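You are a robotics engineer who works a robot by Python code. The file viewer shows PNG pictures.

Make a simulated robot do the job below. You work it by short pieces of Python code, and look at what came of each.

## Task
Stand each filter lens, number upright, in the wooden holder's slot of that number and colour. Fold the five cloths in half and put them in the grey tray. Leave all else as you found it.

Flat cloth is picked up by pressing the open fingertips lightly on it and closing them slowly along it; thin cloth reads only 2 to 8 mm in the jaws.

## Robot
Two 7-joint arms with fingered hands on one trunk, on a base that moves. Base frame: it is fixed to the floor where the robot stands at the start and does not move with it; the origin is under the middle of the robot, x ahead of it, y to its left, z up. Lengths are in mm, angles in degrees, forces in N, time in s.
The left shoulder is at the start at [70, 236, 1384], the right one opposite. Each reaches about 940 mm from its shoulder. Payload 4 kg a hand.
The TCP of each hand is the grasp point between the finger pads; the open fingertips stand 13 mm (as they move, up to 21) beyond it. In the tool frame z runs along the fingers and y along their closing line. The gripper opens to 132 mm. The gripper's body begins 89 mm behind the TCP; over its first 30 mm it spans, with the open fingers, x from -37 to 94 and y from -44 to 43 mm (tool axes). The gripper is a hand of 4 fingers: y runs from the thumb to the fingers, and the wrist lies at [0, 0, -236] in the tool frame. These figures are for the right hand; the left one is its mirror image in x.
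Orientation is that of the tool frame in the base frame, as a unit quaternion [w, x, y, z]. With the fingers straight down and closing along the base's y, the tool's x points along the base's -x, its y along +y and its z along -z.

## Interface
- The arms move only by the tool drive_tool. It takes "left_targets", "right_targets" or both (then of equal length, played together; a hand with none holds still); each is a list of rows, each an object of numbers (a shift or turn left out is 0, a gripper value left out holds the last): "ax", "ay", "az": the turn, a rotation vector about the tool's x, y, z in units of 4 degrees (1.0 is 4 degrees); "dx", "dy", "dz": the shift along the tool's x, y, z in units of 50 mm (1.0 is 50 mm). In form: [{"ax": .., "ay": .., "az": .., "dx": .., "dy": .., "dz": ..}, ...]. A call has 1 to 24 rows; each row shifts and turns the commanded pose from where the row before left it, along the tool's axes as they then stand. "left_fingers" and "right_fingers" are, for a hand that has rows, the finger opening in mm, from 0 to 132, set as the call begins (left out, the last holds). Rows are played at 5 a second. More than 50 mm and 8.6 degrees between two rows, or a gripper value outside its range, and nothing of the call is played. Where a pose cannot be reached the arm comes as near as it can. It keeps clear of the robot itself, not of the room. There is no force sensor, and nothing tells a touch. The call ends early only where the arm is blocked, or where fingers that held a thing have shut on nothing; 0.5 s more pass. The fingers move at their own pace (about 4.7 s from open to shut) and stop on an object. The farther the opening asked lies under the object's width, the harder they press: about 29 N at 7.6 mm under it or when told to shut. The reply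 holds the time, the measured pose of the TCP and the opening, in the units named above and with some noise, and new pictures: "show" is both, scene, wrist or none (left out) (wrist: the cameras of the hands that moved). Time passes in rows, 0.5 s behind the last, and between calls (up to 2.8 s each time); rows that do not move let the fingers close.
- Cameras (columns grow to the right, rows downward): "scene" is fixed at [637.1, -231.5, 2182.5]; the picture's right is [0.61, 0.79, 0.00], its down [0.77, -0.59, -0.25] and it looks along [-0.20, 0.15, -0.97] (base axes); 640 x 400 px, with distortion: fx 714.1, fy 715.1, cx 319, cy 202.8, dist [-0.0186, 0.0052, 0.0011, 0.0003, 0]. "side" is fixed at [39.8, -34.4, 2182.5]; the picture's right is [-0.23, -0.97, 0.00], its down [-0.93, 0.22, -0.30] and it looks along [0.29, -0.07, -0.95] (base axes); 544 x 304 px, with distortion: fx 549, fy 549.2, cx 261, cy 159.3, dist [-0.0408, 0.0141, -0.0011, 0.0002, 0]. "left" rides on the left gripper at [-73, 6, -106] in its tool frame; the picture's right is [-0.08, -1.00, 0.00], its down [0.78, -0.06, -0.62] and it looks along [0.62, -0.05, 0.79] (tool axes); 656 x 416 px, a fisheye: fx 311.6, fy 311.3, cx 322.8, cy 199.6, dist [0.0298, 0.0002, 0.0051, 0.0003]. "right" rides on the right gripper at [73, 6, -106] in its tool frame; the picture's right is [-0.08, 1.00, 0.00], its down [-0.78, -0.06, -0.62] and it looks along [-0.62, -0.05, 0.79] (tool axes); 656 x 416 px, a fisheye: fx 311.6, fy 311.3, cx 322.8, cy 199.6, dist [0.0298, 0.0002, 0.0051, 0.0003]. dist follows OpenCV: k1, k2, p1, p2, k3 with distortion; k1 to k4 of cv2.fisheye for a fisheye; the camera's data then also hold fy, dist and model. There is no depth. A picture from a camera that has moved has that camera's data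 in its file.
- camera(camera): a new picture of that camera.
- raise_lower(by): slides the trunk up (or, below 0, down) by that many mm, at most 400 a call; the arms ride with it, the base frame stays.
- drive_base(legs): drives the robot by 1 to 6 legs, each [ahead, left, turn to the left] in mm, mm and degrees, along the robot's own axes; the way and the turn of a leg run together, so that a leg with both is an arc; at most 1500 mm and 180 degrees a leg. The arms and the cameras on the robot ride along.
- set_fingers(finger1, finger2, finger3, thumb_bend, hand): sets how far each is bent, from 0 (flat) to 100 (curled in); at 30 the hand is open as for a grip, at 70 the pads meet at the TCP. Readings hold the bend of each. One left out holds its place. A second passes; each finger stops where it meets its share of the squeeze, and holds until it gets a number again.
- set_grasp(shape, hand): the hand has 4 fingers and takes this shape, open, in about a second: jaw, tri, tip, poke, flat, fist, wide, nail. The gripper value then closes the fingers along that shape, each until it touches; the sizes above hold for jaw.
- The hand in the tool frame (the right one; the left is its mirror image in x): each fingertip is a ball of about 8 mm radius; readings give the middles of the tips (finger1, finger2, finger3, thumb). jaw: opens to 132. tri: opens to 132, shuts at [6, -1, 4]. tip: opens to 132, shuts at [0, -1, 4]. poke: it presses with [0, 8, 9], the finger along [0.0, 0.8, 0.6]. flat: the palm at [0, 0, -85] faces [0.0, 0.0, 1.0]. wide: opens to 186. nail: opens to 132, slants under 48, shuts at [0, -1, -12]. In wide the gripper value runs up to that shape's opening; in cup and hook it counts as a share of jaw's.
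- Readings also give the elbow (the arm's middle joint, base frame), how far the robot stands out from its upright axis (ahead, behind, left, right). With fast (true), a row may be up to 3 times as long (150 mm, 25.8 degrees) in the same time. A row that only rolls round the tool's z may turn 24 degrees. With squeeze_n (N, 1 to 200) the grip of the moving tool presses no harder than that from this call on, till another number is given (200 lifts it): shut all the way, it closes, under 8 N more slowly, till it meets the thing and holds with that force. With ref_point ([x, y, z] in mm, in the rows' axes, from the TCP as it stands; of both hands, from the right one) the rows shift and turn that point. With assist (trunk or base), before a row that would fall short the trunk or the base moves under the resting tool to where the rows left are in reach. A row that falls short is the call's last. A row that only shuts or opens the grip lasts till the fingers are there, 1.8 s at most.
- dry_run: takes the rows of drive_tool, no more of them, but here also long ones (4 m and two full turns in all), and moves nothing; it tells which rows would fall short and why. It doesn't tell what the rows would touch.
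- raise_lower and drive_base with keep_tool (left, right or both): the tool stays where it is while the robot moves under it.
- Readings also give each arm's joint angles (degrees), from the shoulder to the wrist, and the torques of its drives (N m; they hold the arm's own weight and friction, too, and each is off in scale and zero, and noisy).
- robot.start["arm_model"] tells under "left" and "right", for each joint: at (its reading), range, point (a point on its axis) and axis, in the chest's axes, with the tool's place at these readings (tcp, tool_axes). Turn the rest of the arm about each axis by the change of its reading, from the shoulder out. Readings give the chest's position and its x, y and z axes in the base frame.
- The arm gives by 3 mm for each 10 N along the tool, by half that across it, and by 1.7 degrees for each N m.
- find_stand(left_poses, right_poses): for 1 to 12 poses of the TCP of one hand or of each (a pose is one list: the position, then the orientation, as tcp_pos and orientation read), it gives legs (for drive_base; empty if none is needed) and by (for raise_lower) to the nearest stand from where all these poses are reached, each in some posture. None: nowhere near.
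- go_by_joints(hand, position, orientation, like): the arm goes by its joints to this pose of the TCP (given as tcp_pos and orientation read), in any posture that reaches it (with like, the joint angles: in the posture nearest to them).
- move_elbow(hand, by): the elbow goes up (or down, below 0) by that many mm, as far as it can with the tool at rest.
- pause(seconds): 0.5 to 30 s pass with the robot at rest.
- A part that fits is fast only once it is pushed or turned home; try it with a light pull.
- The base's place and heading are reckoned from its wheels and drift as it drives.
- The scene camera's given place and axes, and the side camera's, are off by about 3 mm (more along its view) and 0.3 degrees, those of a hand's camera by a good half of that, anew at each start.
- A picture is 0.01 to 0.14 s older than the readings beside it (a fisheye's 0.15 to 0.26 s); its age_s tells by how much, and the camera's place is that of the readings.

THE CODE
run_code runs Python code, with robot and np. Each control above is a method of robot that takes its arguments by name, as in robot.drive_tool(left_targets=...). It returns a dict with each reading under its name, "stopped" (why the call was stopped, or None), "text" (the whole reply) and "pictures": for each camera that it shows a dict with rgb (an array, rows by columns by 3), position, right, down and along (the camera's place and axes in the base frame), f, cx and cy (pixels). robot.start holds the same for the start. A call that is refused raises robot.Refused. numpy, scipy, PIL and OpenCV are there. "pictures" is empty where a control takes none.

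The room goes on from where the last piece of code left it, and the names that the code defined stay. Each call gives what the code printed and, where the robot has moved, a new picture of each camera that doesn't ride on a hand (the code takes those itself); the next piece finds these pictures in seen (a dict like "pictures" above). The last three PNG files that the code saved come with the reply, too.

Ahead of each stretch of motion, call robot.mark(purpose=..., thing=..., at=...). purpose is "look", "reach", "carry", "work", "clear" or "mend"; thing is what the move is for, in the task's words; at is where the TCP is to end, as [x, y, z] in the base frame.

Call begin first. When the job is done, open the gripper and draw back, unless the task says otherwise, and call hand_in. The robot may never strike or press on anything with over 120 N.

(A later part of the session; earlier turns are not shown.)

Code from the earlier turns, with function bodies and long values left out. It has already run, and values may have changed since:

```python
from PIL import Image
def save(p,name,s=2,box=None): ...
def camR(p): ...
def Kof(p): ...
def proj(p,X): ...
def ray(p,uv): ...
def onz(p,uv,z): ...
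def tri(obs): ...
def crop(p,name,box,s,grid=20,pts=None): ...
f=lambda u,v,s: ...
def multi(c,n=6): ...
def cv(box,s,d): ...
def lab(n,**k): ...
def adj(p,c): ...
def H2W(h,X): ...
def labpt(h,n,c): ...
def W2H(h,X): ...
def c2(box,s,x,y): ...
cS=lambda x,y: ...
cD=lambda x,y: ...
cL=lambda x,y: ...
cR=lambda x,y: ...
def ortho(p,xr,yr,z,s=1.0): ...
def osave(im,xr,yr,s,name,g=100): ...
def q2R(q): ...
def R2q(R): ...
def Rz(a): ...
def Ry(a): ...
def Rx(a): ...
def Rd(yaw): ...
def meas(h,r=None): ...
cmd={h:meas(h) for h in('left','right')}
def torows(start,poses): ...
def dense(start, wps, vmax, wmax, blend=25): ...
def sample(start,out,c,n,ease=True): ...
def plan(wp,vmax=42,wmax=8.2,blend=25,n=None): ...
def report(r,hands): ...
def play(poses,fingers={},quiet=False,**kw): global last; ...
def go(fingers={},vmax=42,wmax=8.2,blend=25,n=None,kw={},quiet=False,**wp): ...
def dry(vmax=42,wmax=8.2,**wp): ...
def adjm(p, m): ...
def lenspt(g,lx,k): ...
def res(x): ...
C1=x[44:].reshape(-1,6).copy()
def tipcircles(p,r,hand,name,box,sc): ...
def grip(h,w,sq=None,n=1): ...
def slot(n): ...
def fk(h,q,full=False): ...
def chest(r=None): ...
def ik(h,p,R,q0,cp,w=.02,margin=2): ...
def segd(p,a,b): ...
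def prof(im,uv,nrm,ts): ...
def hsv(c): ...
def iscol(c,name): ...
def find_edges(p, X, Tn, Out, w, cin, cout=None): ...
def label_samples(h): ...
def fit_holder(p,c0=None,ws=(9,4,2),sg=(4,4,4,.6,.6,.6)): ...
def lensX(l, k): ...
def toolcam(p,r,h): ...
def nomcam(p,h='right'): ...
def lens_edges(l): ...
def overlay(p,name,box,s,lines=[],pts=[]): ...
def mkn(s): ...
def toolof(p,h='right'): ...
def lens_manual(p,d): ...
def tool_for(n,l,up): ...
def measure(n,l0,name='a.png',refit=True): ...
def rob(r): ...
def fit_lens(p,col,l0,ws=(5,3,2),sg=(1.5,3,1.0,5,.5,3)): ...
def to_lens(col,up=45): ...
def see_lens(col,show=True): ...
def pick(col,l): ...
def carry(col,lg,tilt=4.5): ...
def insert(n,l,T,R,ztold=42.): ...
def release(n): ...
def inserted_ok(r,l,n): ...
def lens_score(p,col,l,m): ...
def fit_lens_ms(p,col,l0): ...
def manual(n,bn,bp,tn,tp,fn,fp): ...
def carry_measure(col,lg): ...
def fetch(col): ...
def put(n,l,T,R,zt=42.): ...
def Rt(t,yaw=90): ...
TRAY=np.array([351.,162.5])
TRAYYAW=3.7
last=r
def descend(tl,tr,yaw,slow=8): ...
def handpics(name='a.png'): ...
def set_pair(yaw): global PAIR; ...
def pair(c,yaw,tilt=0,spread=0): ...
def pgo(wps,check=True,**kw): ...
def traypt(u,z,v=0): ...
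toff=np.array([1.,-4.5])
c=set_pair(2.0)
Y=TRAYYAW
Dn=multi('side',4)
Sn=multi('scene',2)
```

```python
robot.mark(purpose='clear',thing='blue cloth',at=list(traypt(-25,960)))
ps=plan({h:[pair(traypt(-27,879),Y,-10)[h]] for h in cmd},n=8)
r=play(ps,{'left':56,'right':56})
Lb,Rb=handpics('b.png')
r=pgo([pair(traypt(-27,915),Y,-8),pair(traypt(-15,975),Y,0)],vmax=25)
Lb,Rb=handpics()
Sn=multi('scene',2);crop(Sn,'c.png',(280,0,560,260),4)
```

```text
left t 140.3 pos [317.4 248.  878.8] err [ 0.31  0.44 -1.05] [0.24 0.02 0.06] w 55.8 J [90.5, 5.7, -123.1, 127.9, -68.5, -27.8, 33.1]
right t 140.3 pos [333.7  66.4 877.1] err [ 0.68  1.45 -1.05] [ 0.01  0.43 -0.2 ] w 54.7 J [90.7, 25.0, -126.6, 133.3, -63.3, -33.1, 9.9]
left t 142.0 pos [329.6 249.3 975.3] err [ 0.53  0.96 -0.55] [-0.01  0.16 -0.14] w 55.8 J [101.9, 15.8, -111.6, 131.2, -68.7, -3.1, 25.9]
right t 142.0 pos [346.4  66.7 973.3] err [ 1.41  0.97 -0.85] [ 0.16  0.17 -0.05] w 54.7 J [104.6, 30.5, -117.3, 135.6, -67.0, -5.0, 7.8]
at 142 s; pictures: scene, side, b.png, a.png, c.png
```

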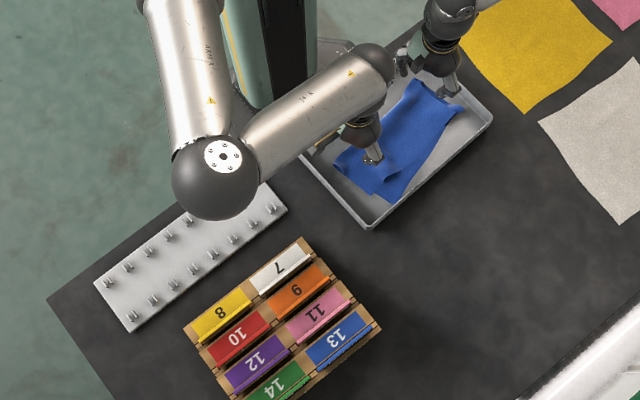

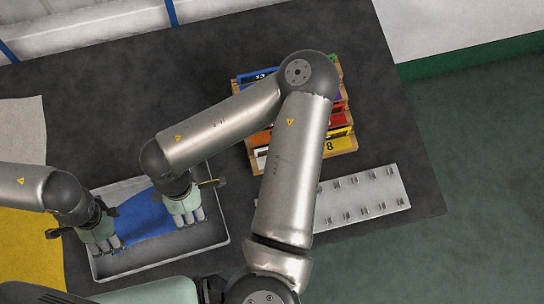

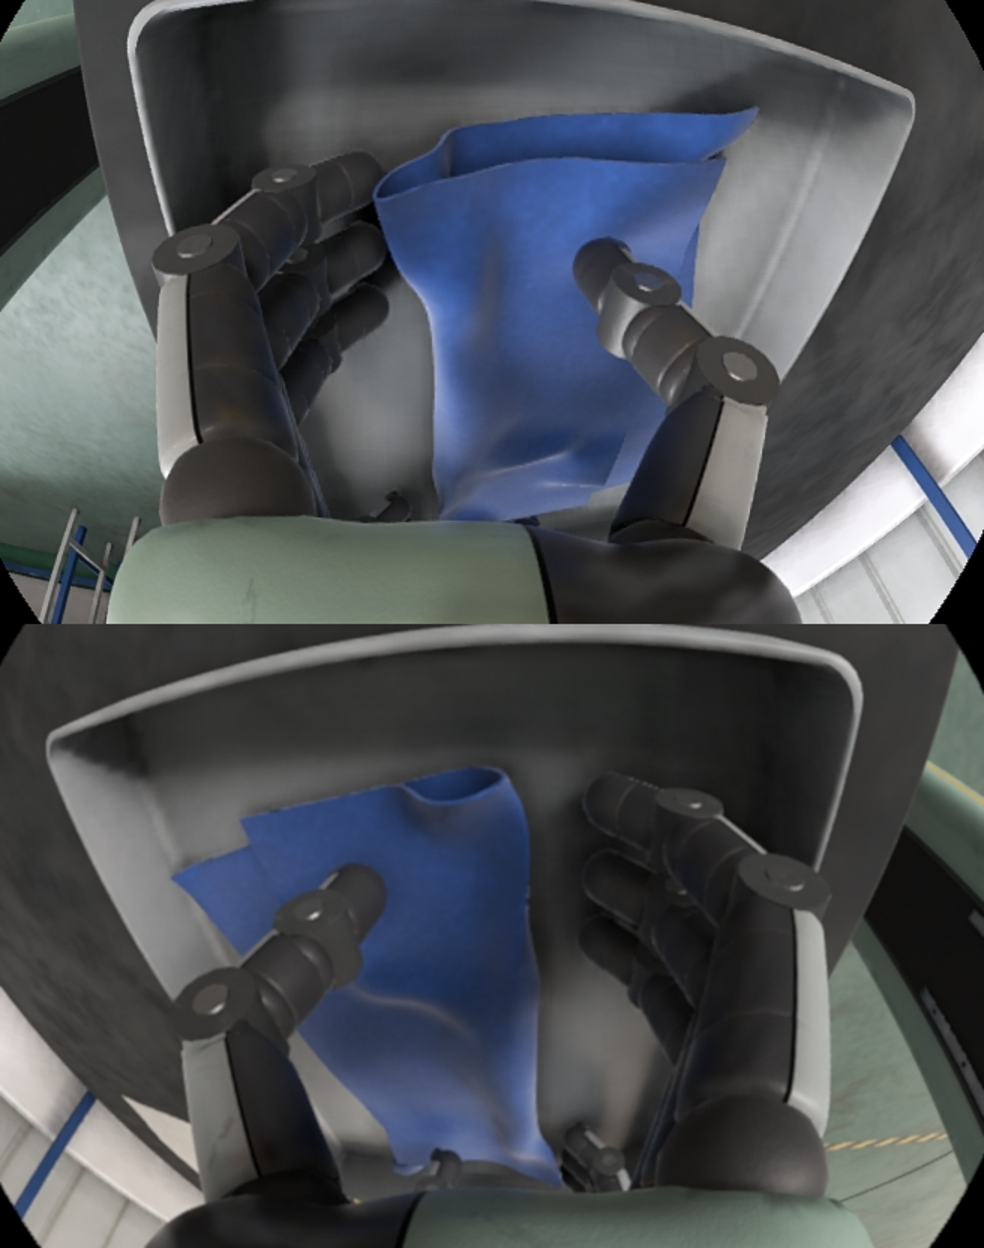

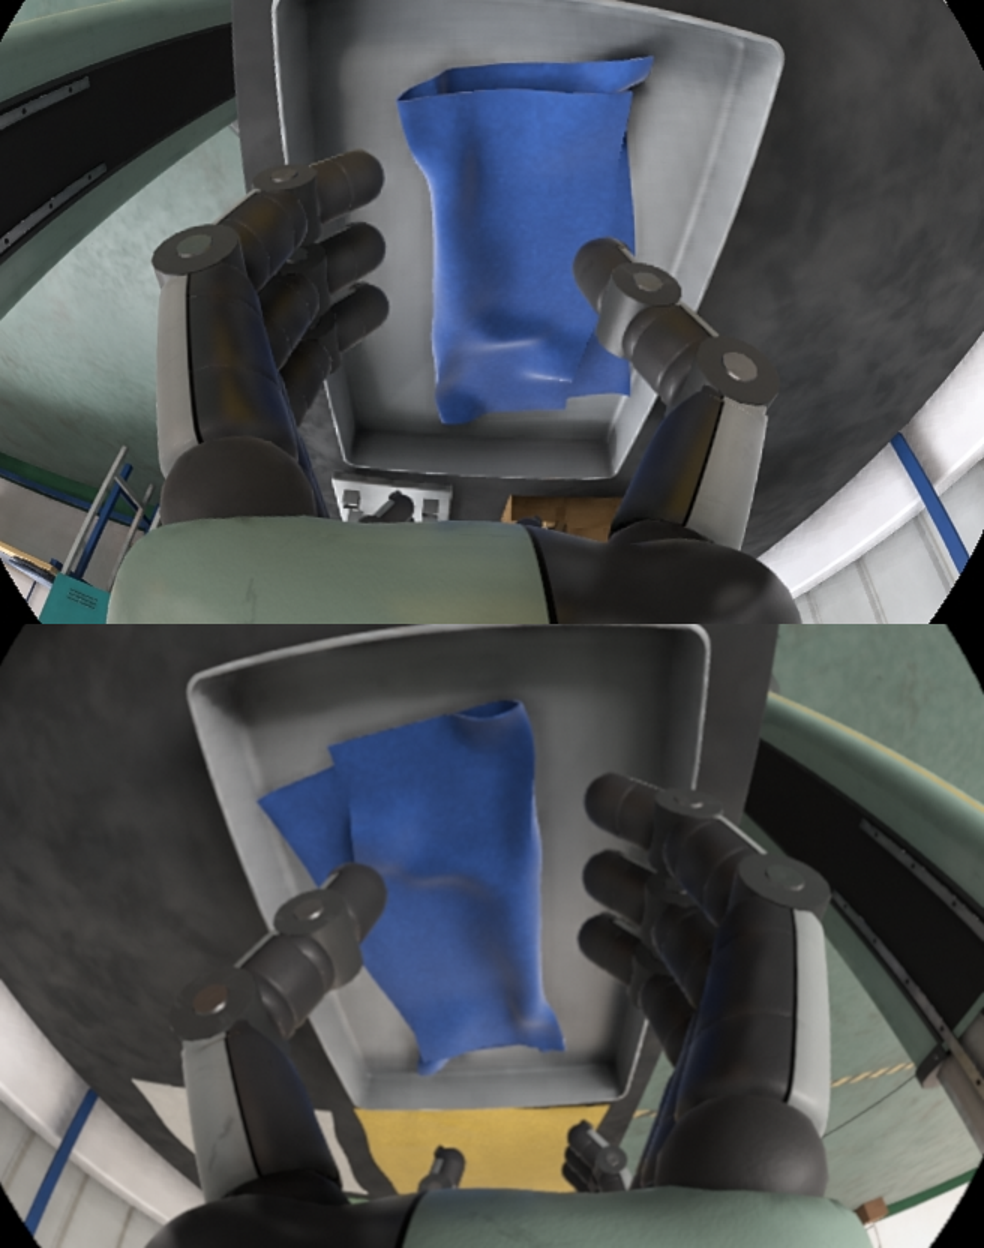

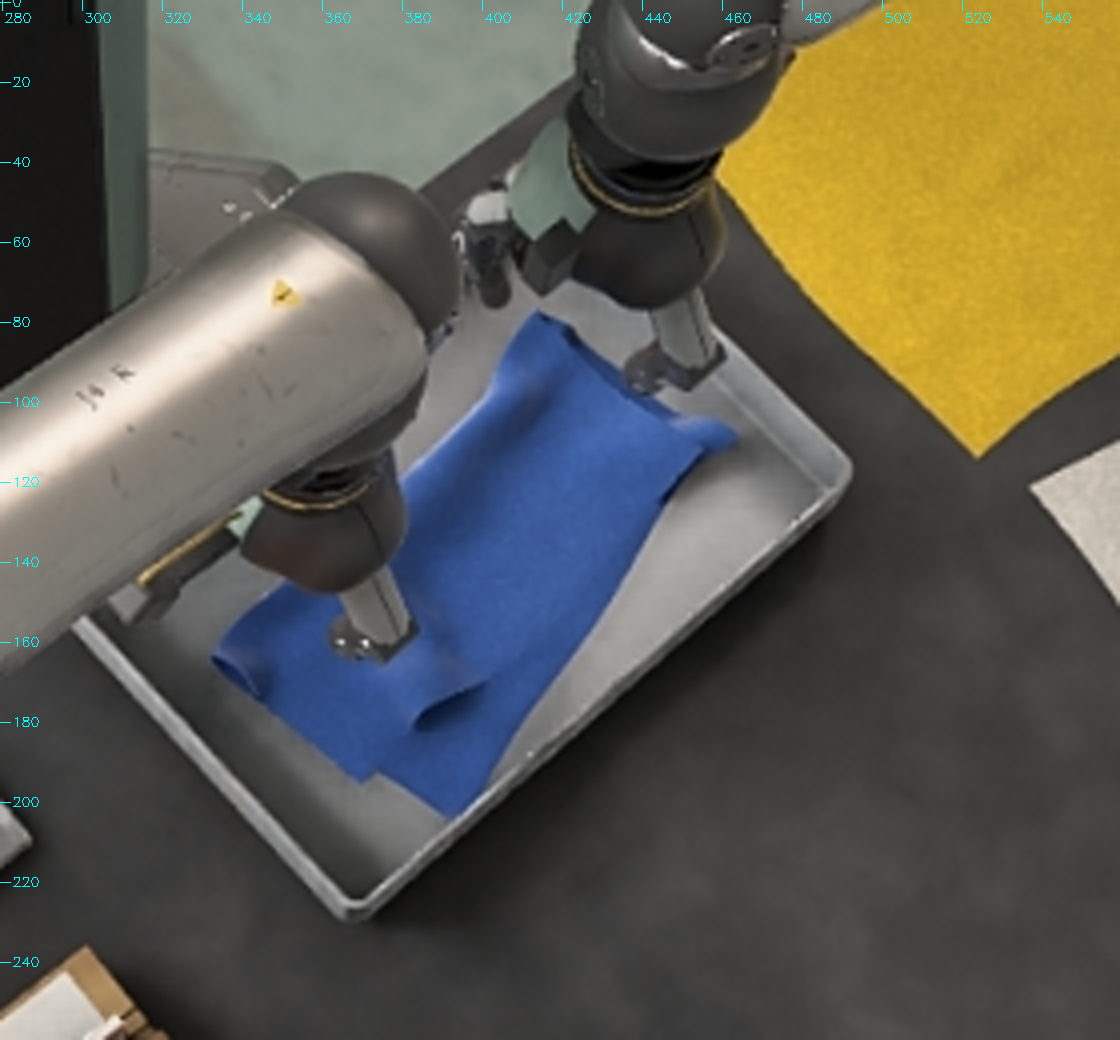

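```python
def trayview(name='a.png',z=854,n=3):
    Lb=multi('left',n);Rb=multi('right',n);Sn=adj(multi('scene',2),C1[0])
    xr=(220,490);yr=(-30,350);s=2
    ims=[ortho(p,xr,yr,z,s) for p in(Lb,Rb,Sn,adj(multi('side',4),C1[1]))]
    out=[]
    for im in ims: osave(im,xr,yr,s,'tmp_.jpg',50); out.append(np.array(Image.open('tmp_.jpg')))
    Image.fromarray(np.vstack([np.hstack(out[:2]),np.hstack(out[2:])])).save(name); return Lb,Rb,Sn
Lb,Rb,Sn=trayview()
```

```text
at 142 s; pictures: a.png
```

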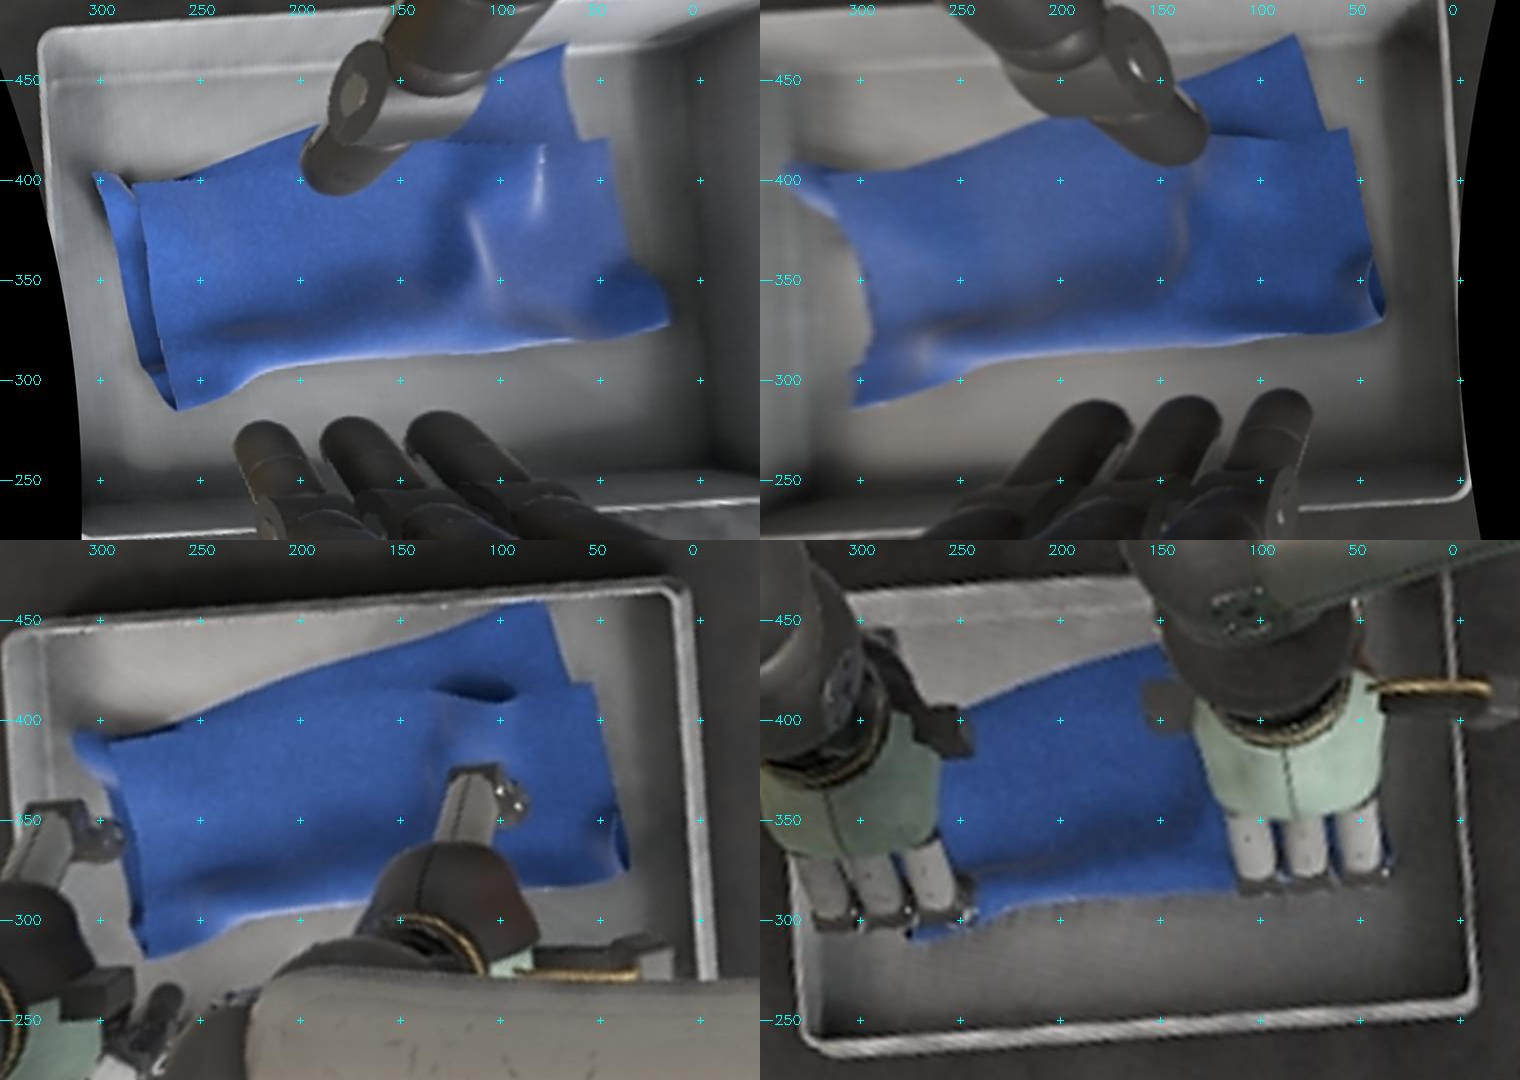

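```python
for h in cmd: cmd[h]=(cmd[h][0]+[.7,.7,-.9],cmd[h][1])
tg=np.array([392,68,871.]); Rm=Rd(5)
dry(right=[(tg+[0,0,50],Rm),(tg+[0,0,8],Rm)])
robot.mark(purpose='mend',thing='blue cloth (upper corner short)',at=list(tg))
ps=plan({'right':[(tg+[0,0,55],Rm),(tg+[0,0,7],Rm)]},vmax=25); ps['right']+=[(tg+[0,0,z],Rm) for z in(4,1.5,0)]
r=play(ps,{'right':3},squeeze_n=200); print(r['right_joint torques'],r['right_fingertips'])
Lb,Rb=handpics()
```

```text
13 every row is in reach
right fingertips at the last pose, as now bent (base frame): [[366.0, 102.0, 873.0], [389.0, 104.0, 874.0], [412.0, 106.0, 874.0], [395.0, 31.0, 875.0]]
right t 145.6 pos [392.1  68.7 871.3] err [0.1 0.7 0.3] [-0.12  0.22 -0.07] w 2.2 J [89.2, 28.9, -119.2, 117.4, -63.7, -13.8, 81.0]
[16.19, -0.46, 6.58, 1.84, 0.08, -0.17, 0.18] [[23.3, 9.1, 4.7], [-0.6, 9.1, 5.3], [-23.6, 9.2, 5.6], [0.1, -11.2, 3.9]]
at 146 s; pictures: scene, side, a.png
```

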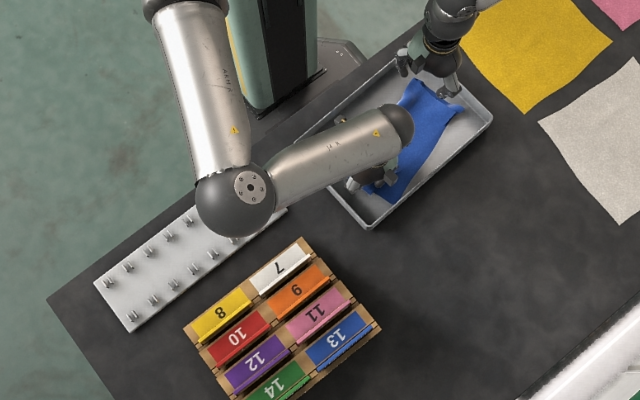

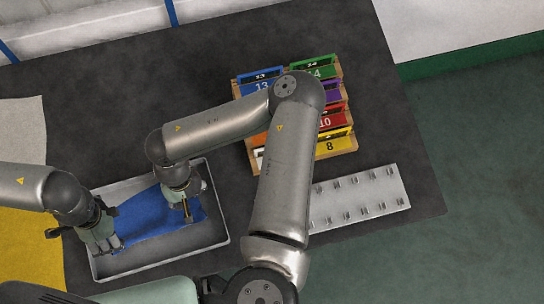

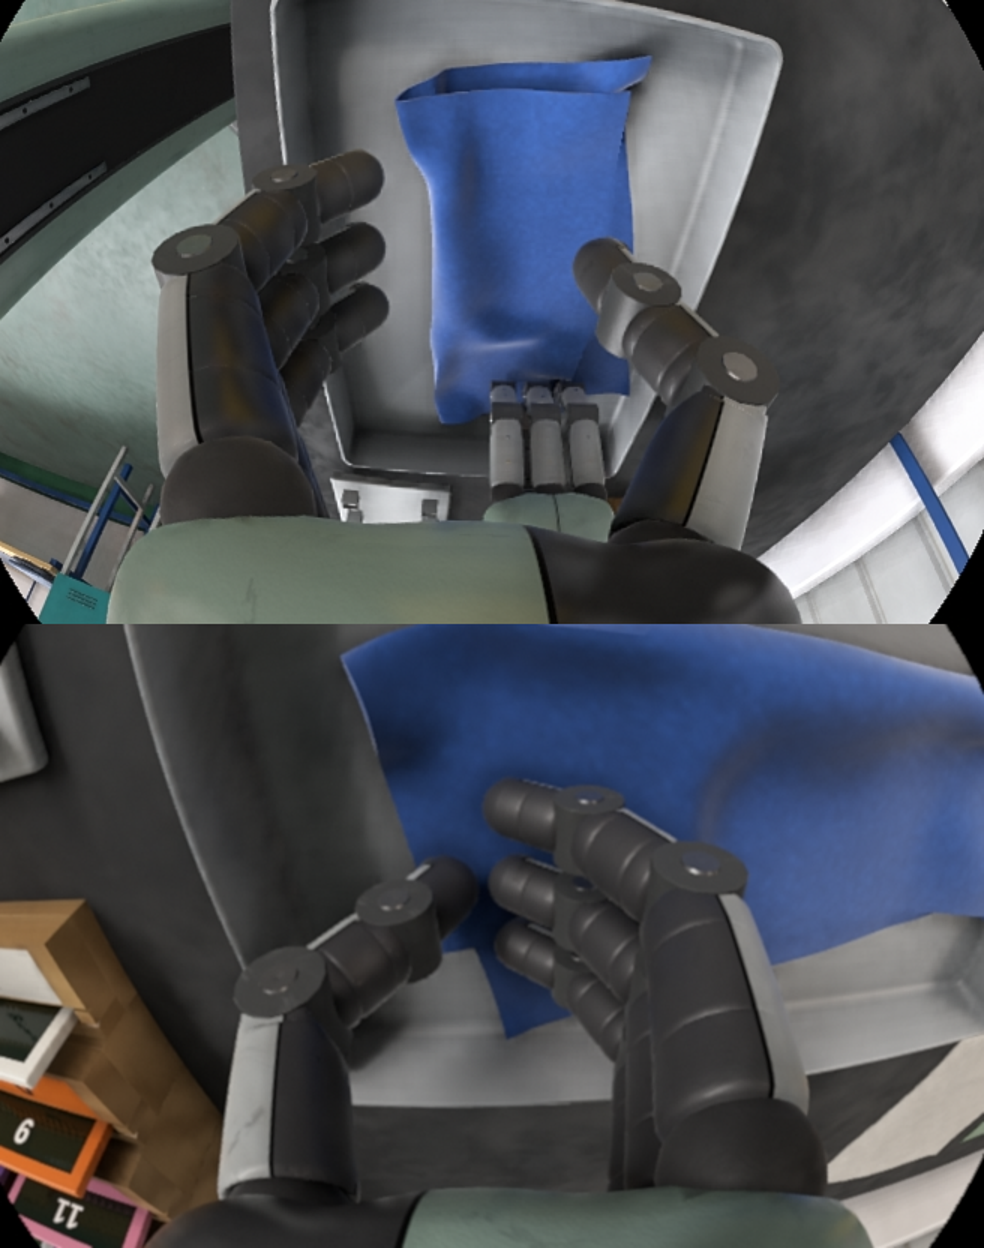

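```python
p0=cmd['right'][0]; robot.mark(purpose='mend',thing='blue cloth (upper corner short)',at=list(p0+[42,10,-1.5]))
r=play({'right':[(p0+d,Rm) for d in([0,0,-1.2],[2,.5,-1.8],[6,1.5,-1.8],[10,2.5,-1.8],[14,3.5,-1.8])]}); print(r['right_joint torques'])
Lb,Rb=handpics()
```

```text
right t 146.9 pos [405.5  72.2 871.1] err [-0.5  0.7  1.9] [-0.12  0.11 -0.07] w 3.6 J [89.2, 28.2, -118.7, 114.9, -63.6, -12.5, 79.3]
[15.75, -0.3, 6.33, 1.31, 0.23, -0.45, 0.15]
at 147 s; pictures: scene, side, a.png
```

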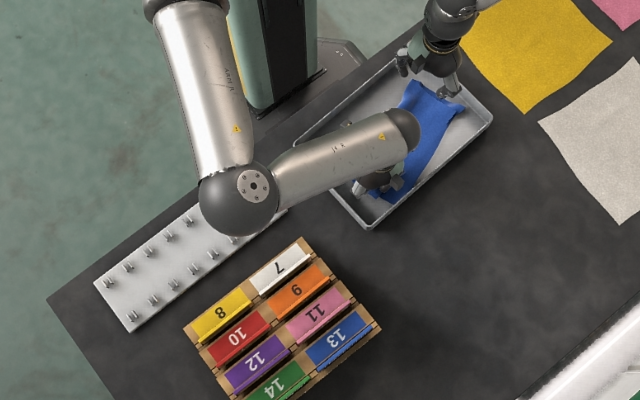

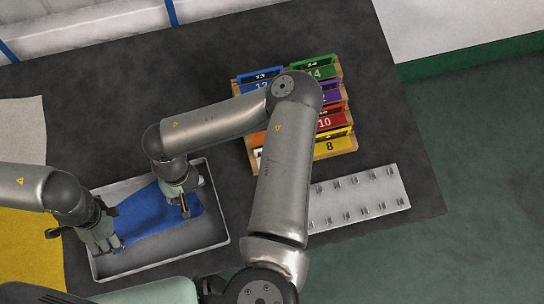

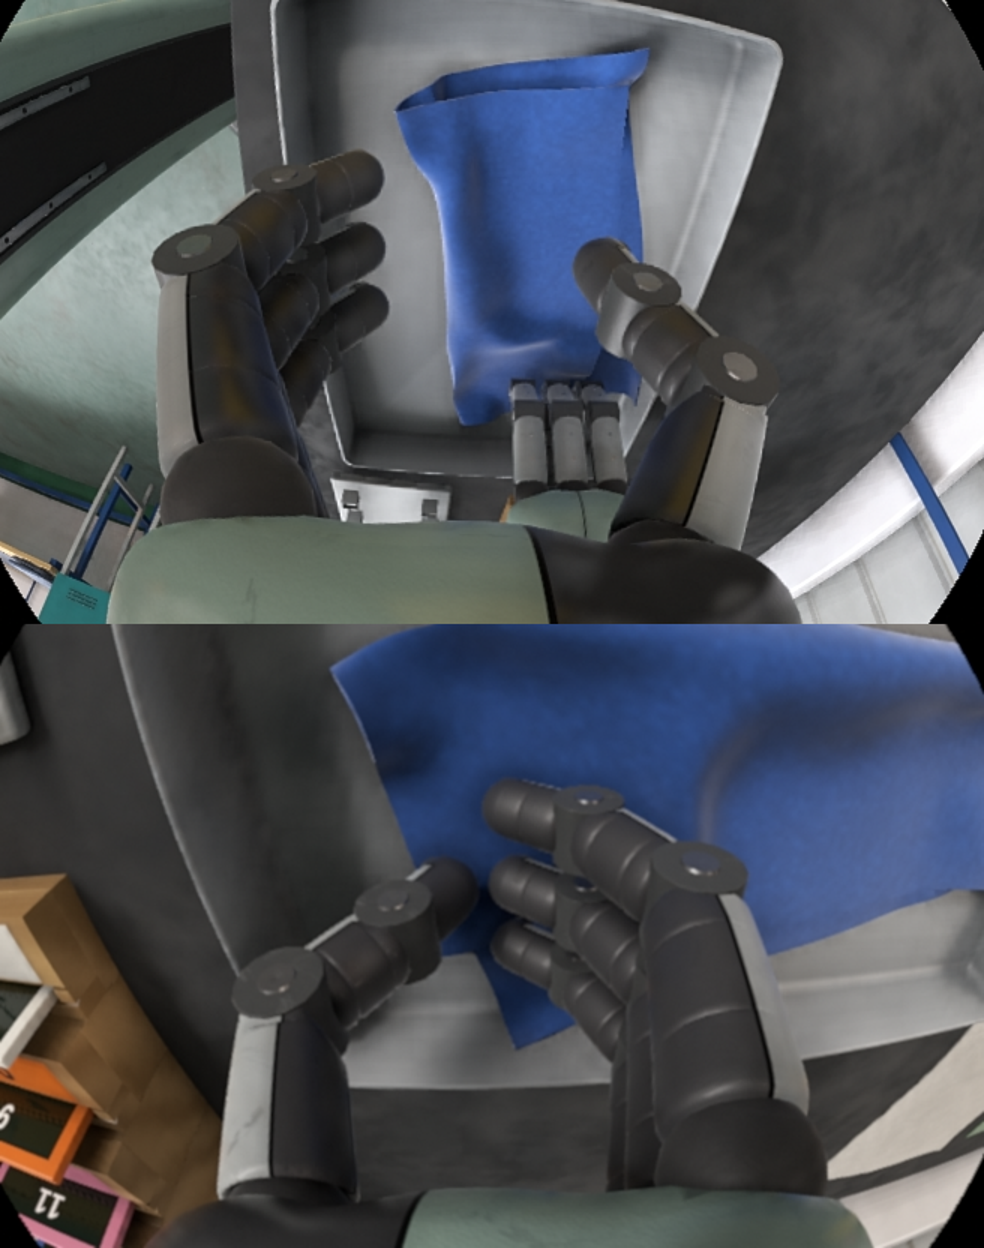

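```python
p0=cmd['right'][0]; robot.mark(purpose='mend',thing='blue cloth (upper corner short)',at=list(p0+[-55,-4,0]))
ps=plan({'right':[(p0+[-55,-4,.3],Rm)]},vmax=9)
r=play(ps)
Lb,Rb=handpics('b.png')
Lb,Rb,Sn=trayview()
```

```text
right t 149.0 pos [352.3  67.7 871.2] err [1.3 0.2 1.7] [-0.11 -0.12 -0.07] w 2.2 J [87.6, 29.5, -119.3, 124.1, -65.2, -18.7, 86.6]
at 149 s; pictures: scene, side, b.png, a.png
```

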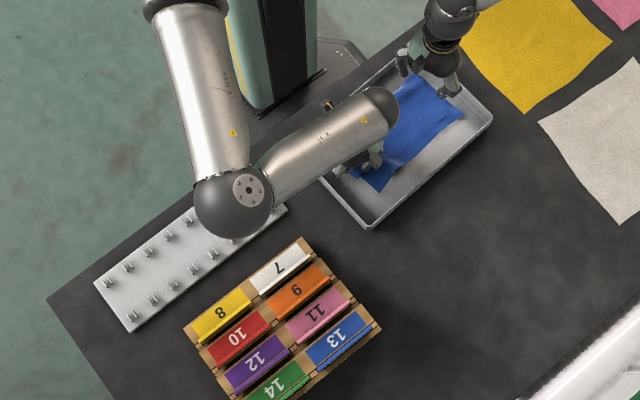

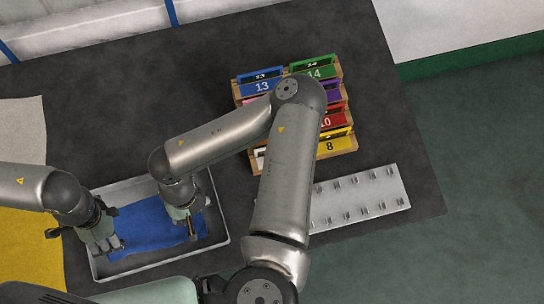

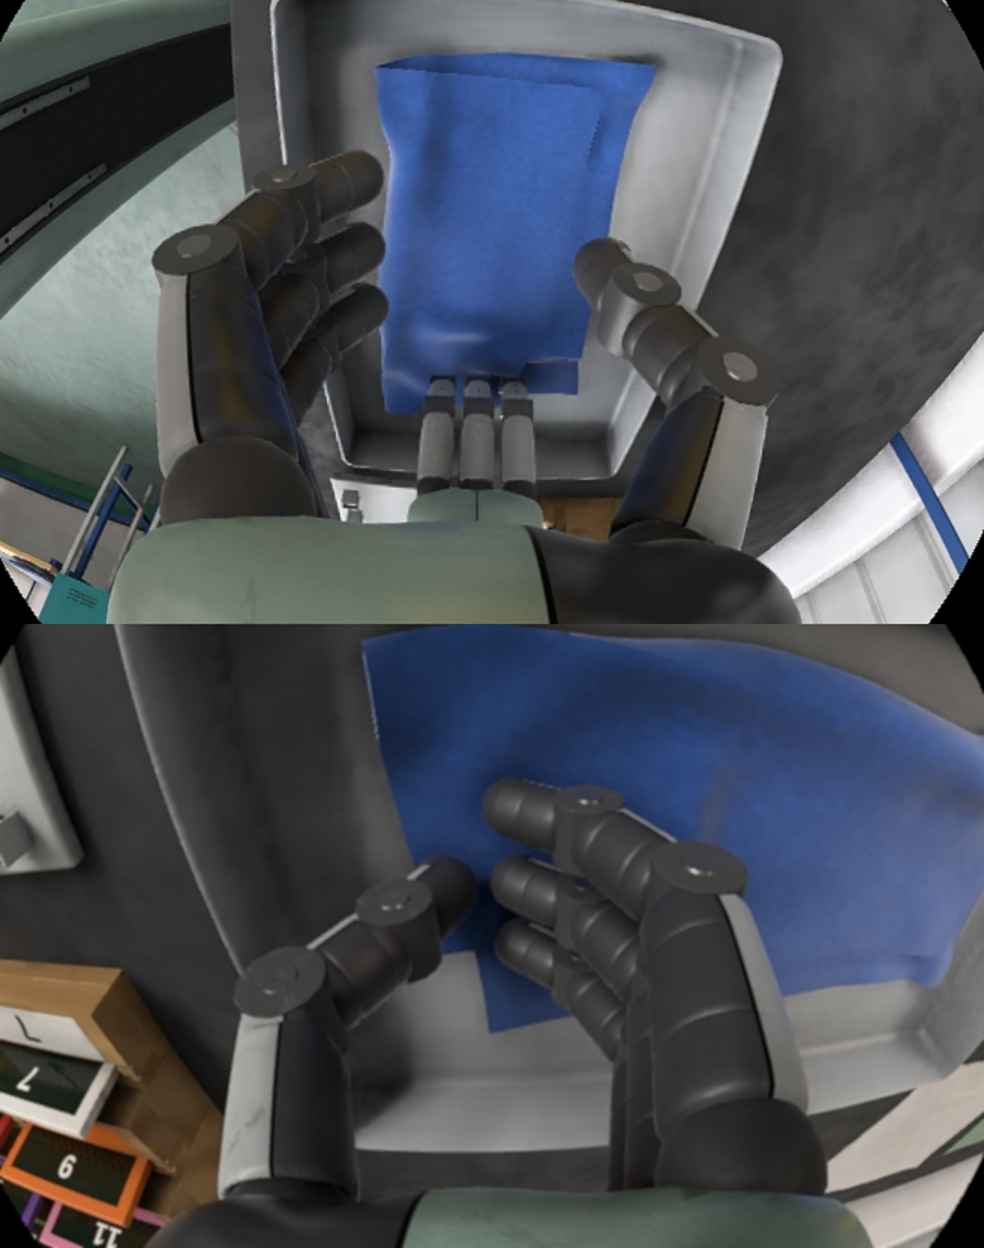

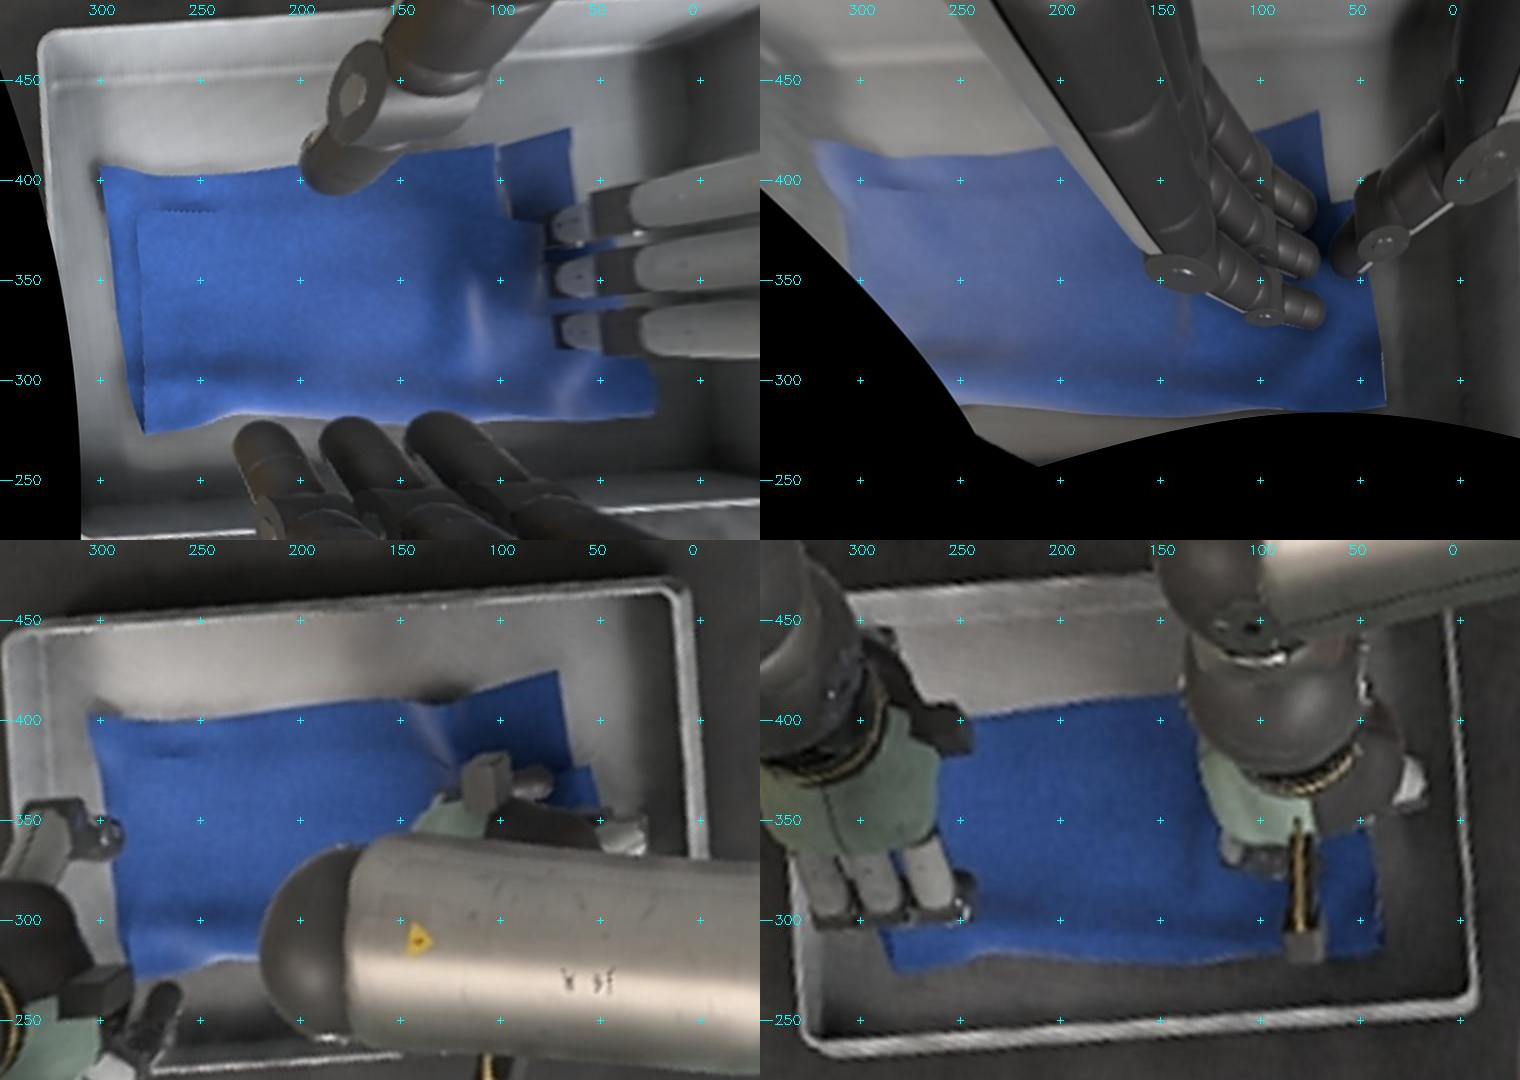

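```python
Rf=Ry(-12)@Rx(10)@Rd(93); f1=np.array([23.3,9.1,4.9])
def tip_at(c): return np.array(c,float)+[0,0,8]-Rf@f1
tg=tip_at([380,58.5,855.3]); p0=cmd['right'][0]
wp=[(p0+[0,0,32],Rm),(tg+[0,0,38],Rf),(tg+[0,0,12],Rf)]
dry(right=wp)
robot.mark(purpose='mend',thing='blue cloth (upper corner short)',at=list(tg))
r=go(right=wp,vmax=20,blend=15)
p=multi('right',3); crop(p,'b.png',(200,20,520,260),4,pts=proj(p,[[380,58.5,856.5]]))
Lb,Rb,Sn=trayview(z=856.5)
```

```text
14 every row is in reach
right fingertips at the last pose, as now bent (base frame): [[380.0, 59.0, 875.0], [377.0, 81.0, 878.0], [375.0, 104.0, 882.0], [397.0, 82.0, 884.0]]
right t 152.5 pos [386.1  79.8 885.3] err [ 0.26 -1.23 -0.39] [ 0.22 -0.02 -0.27] w 2.9 J [92.1, 36.2, -126.6, 129.4, -47.9, -31.4, -11.6]
at 152 s; pictures: scene, side, b.png, a.png
```

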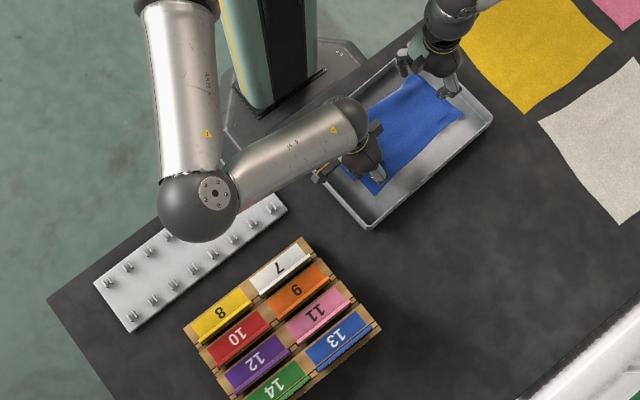

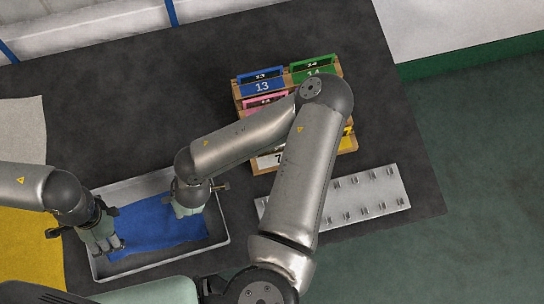

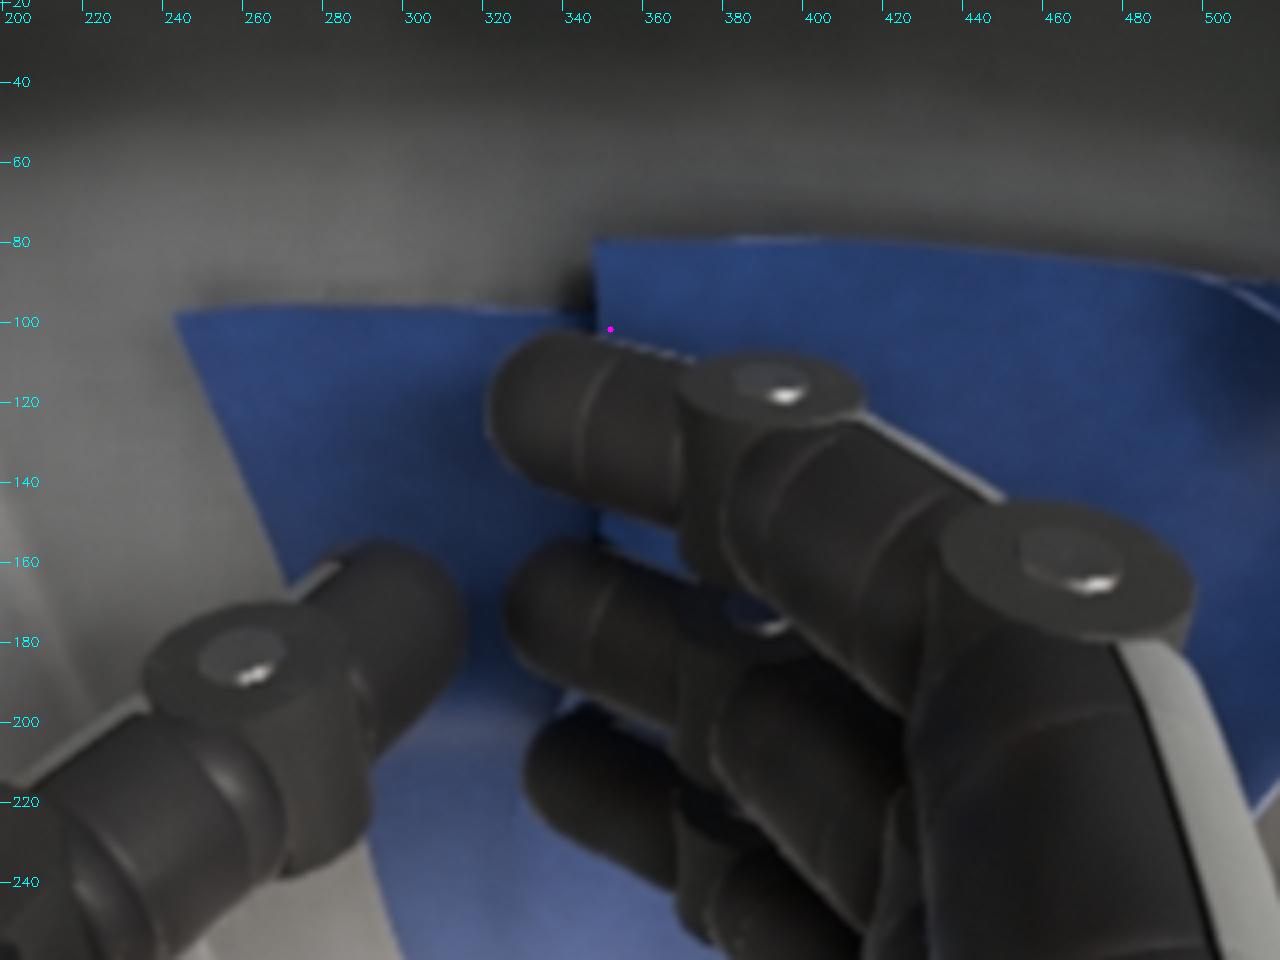

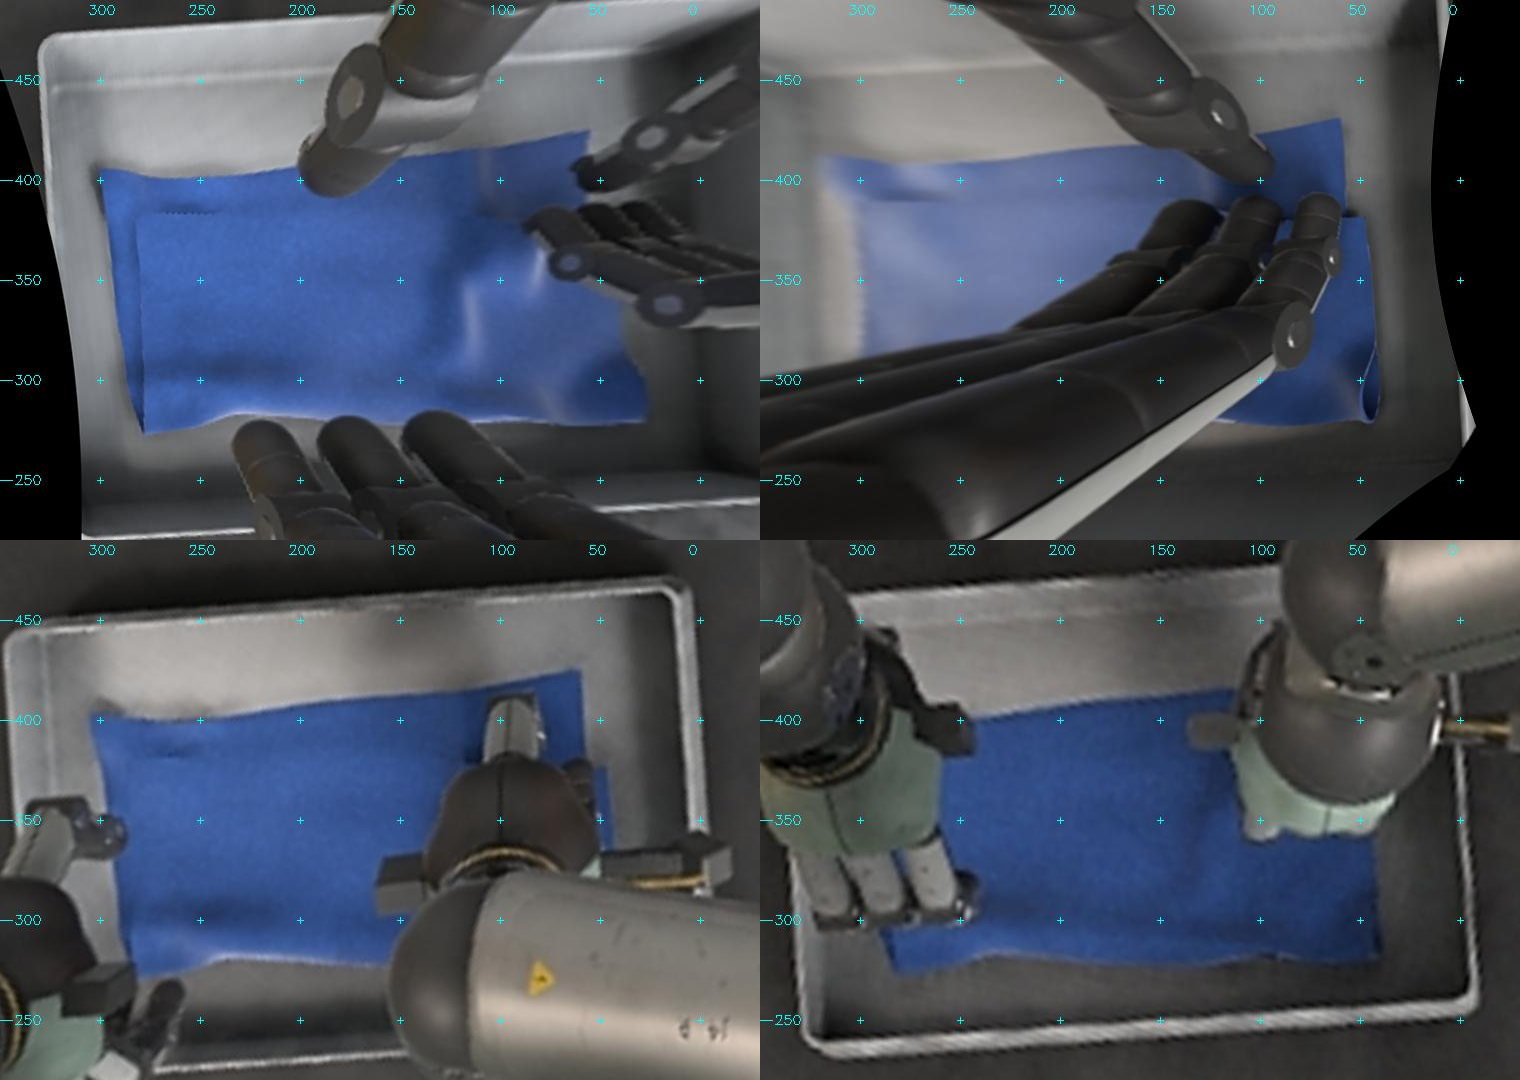

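```python
tg=tip_at([377,51.5,855.4]); robot.mark(purpose='mend',thing='blue cloth (upper corner short)',at=list(tg+[46,2,0]))
r=play({'right':[(tg+d,Rf) for d in([1,2,9],[0,0,5],[0,0,1.5],[0,0,0],[3,0,0],[8,.3,0],[13,.5,0],[16,.7,0])]}); print(r['right_joint torques'])
p=multi('right',3); crop(p,'b.png',(200,20,520,260),3)
Lb,Rb,Sn=trayview(z=856.5)
```

```text
right t 154.4 pos [399.5  74.5 875.2] err [ 0.66 -0.23  1.41] [-0.1  -0.01 -0.39] w 2.9 J [88.4, 38.6, -123.1, 126.3, -49.1, -30.8, -16.1]
[13.99, 0.41, 5.39, 2.16, 0.29, -0.28, 0.13]
at 154 s; pictures: scene, side, b.png, a.png
```

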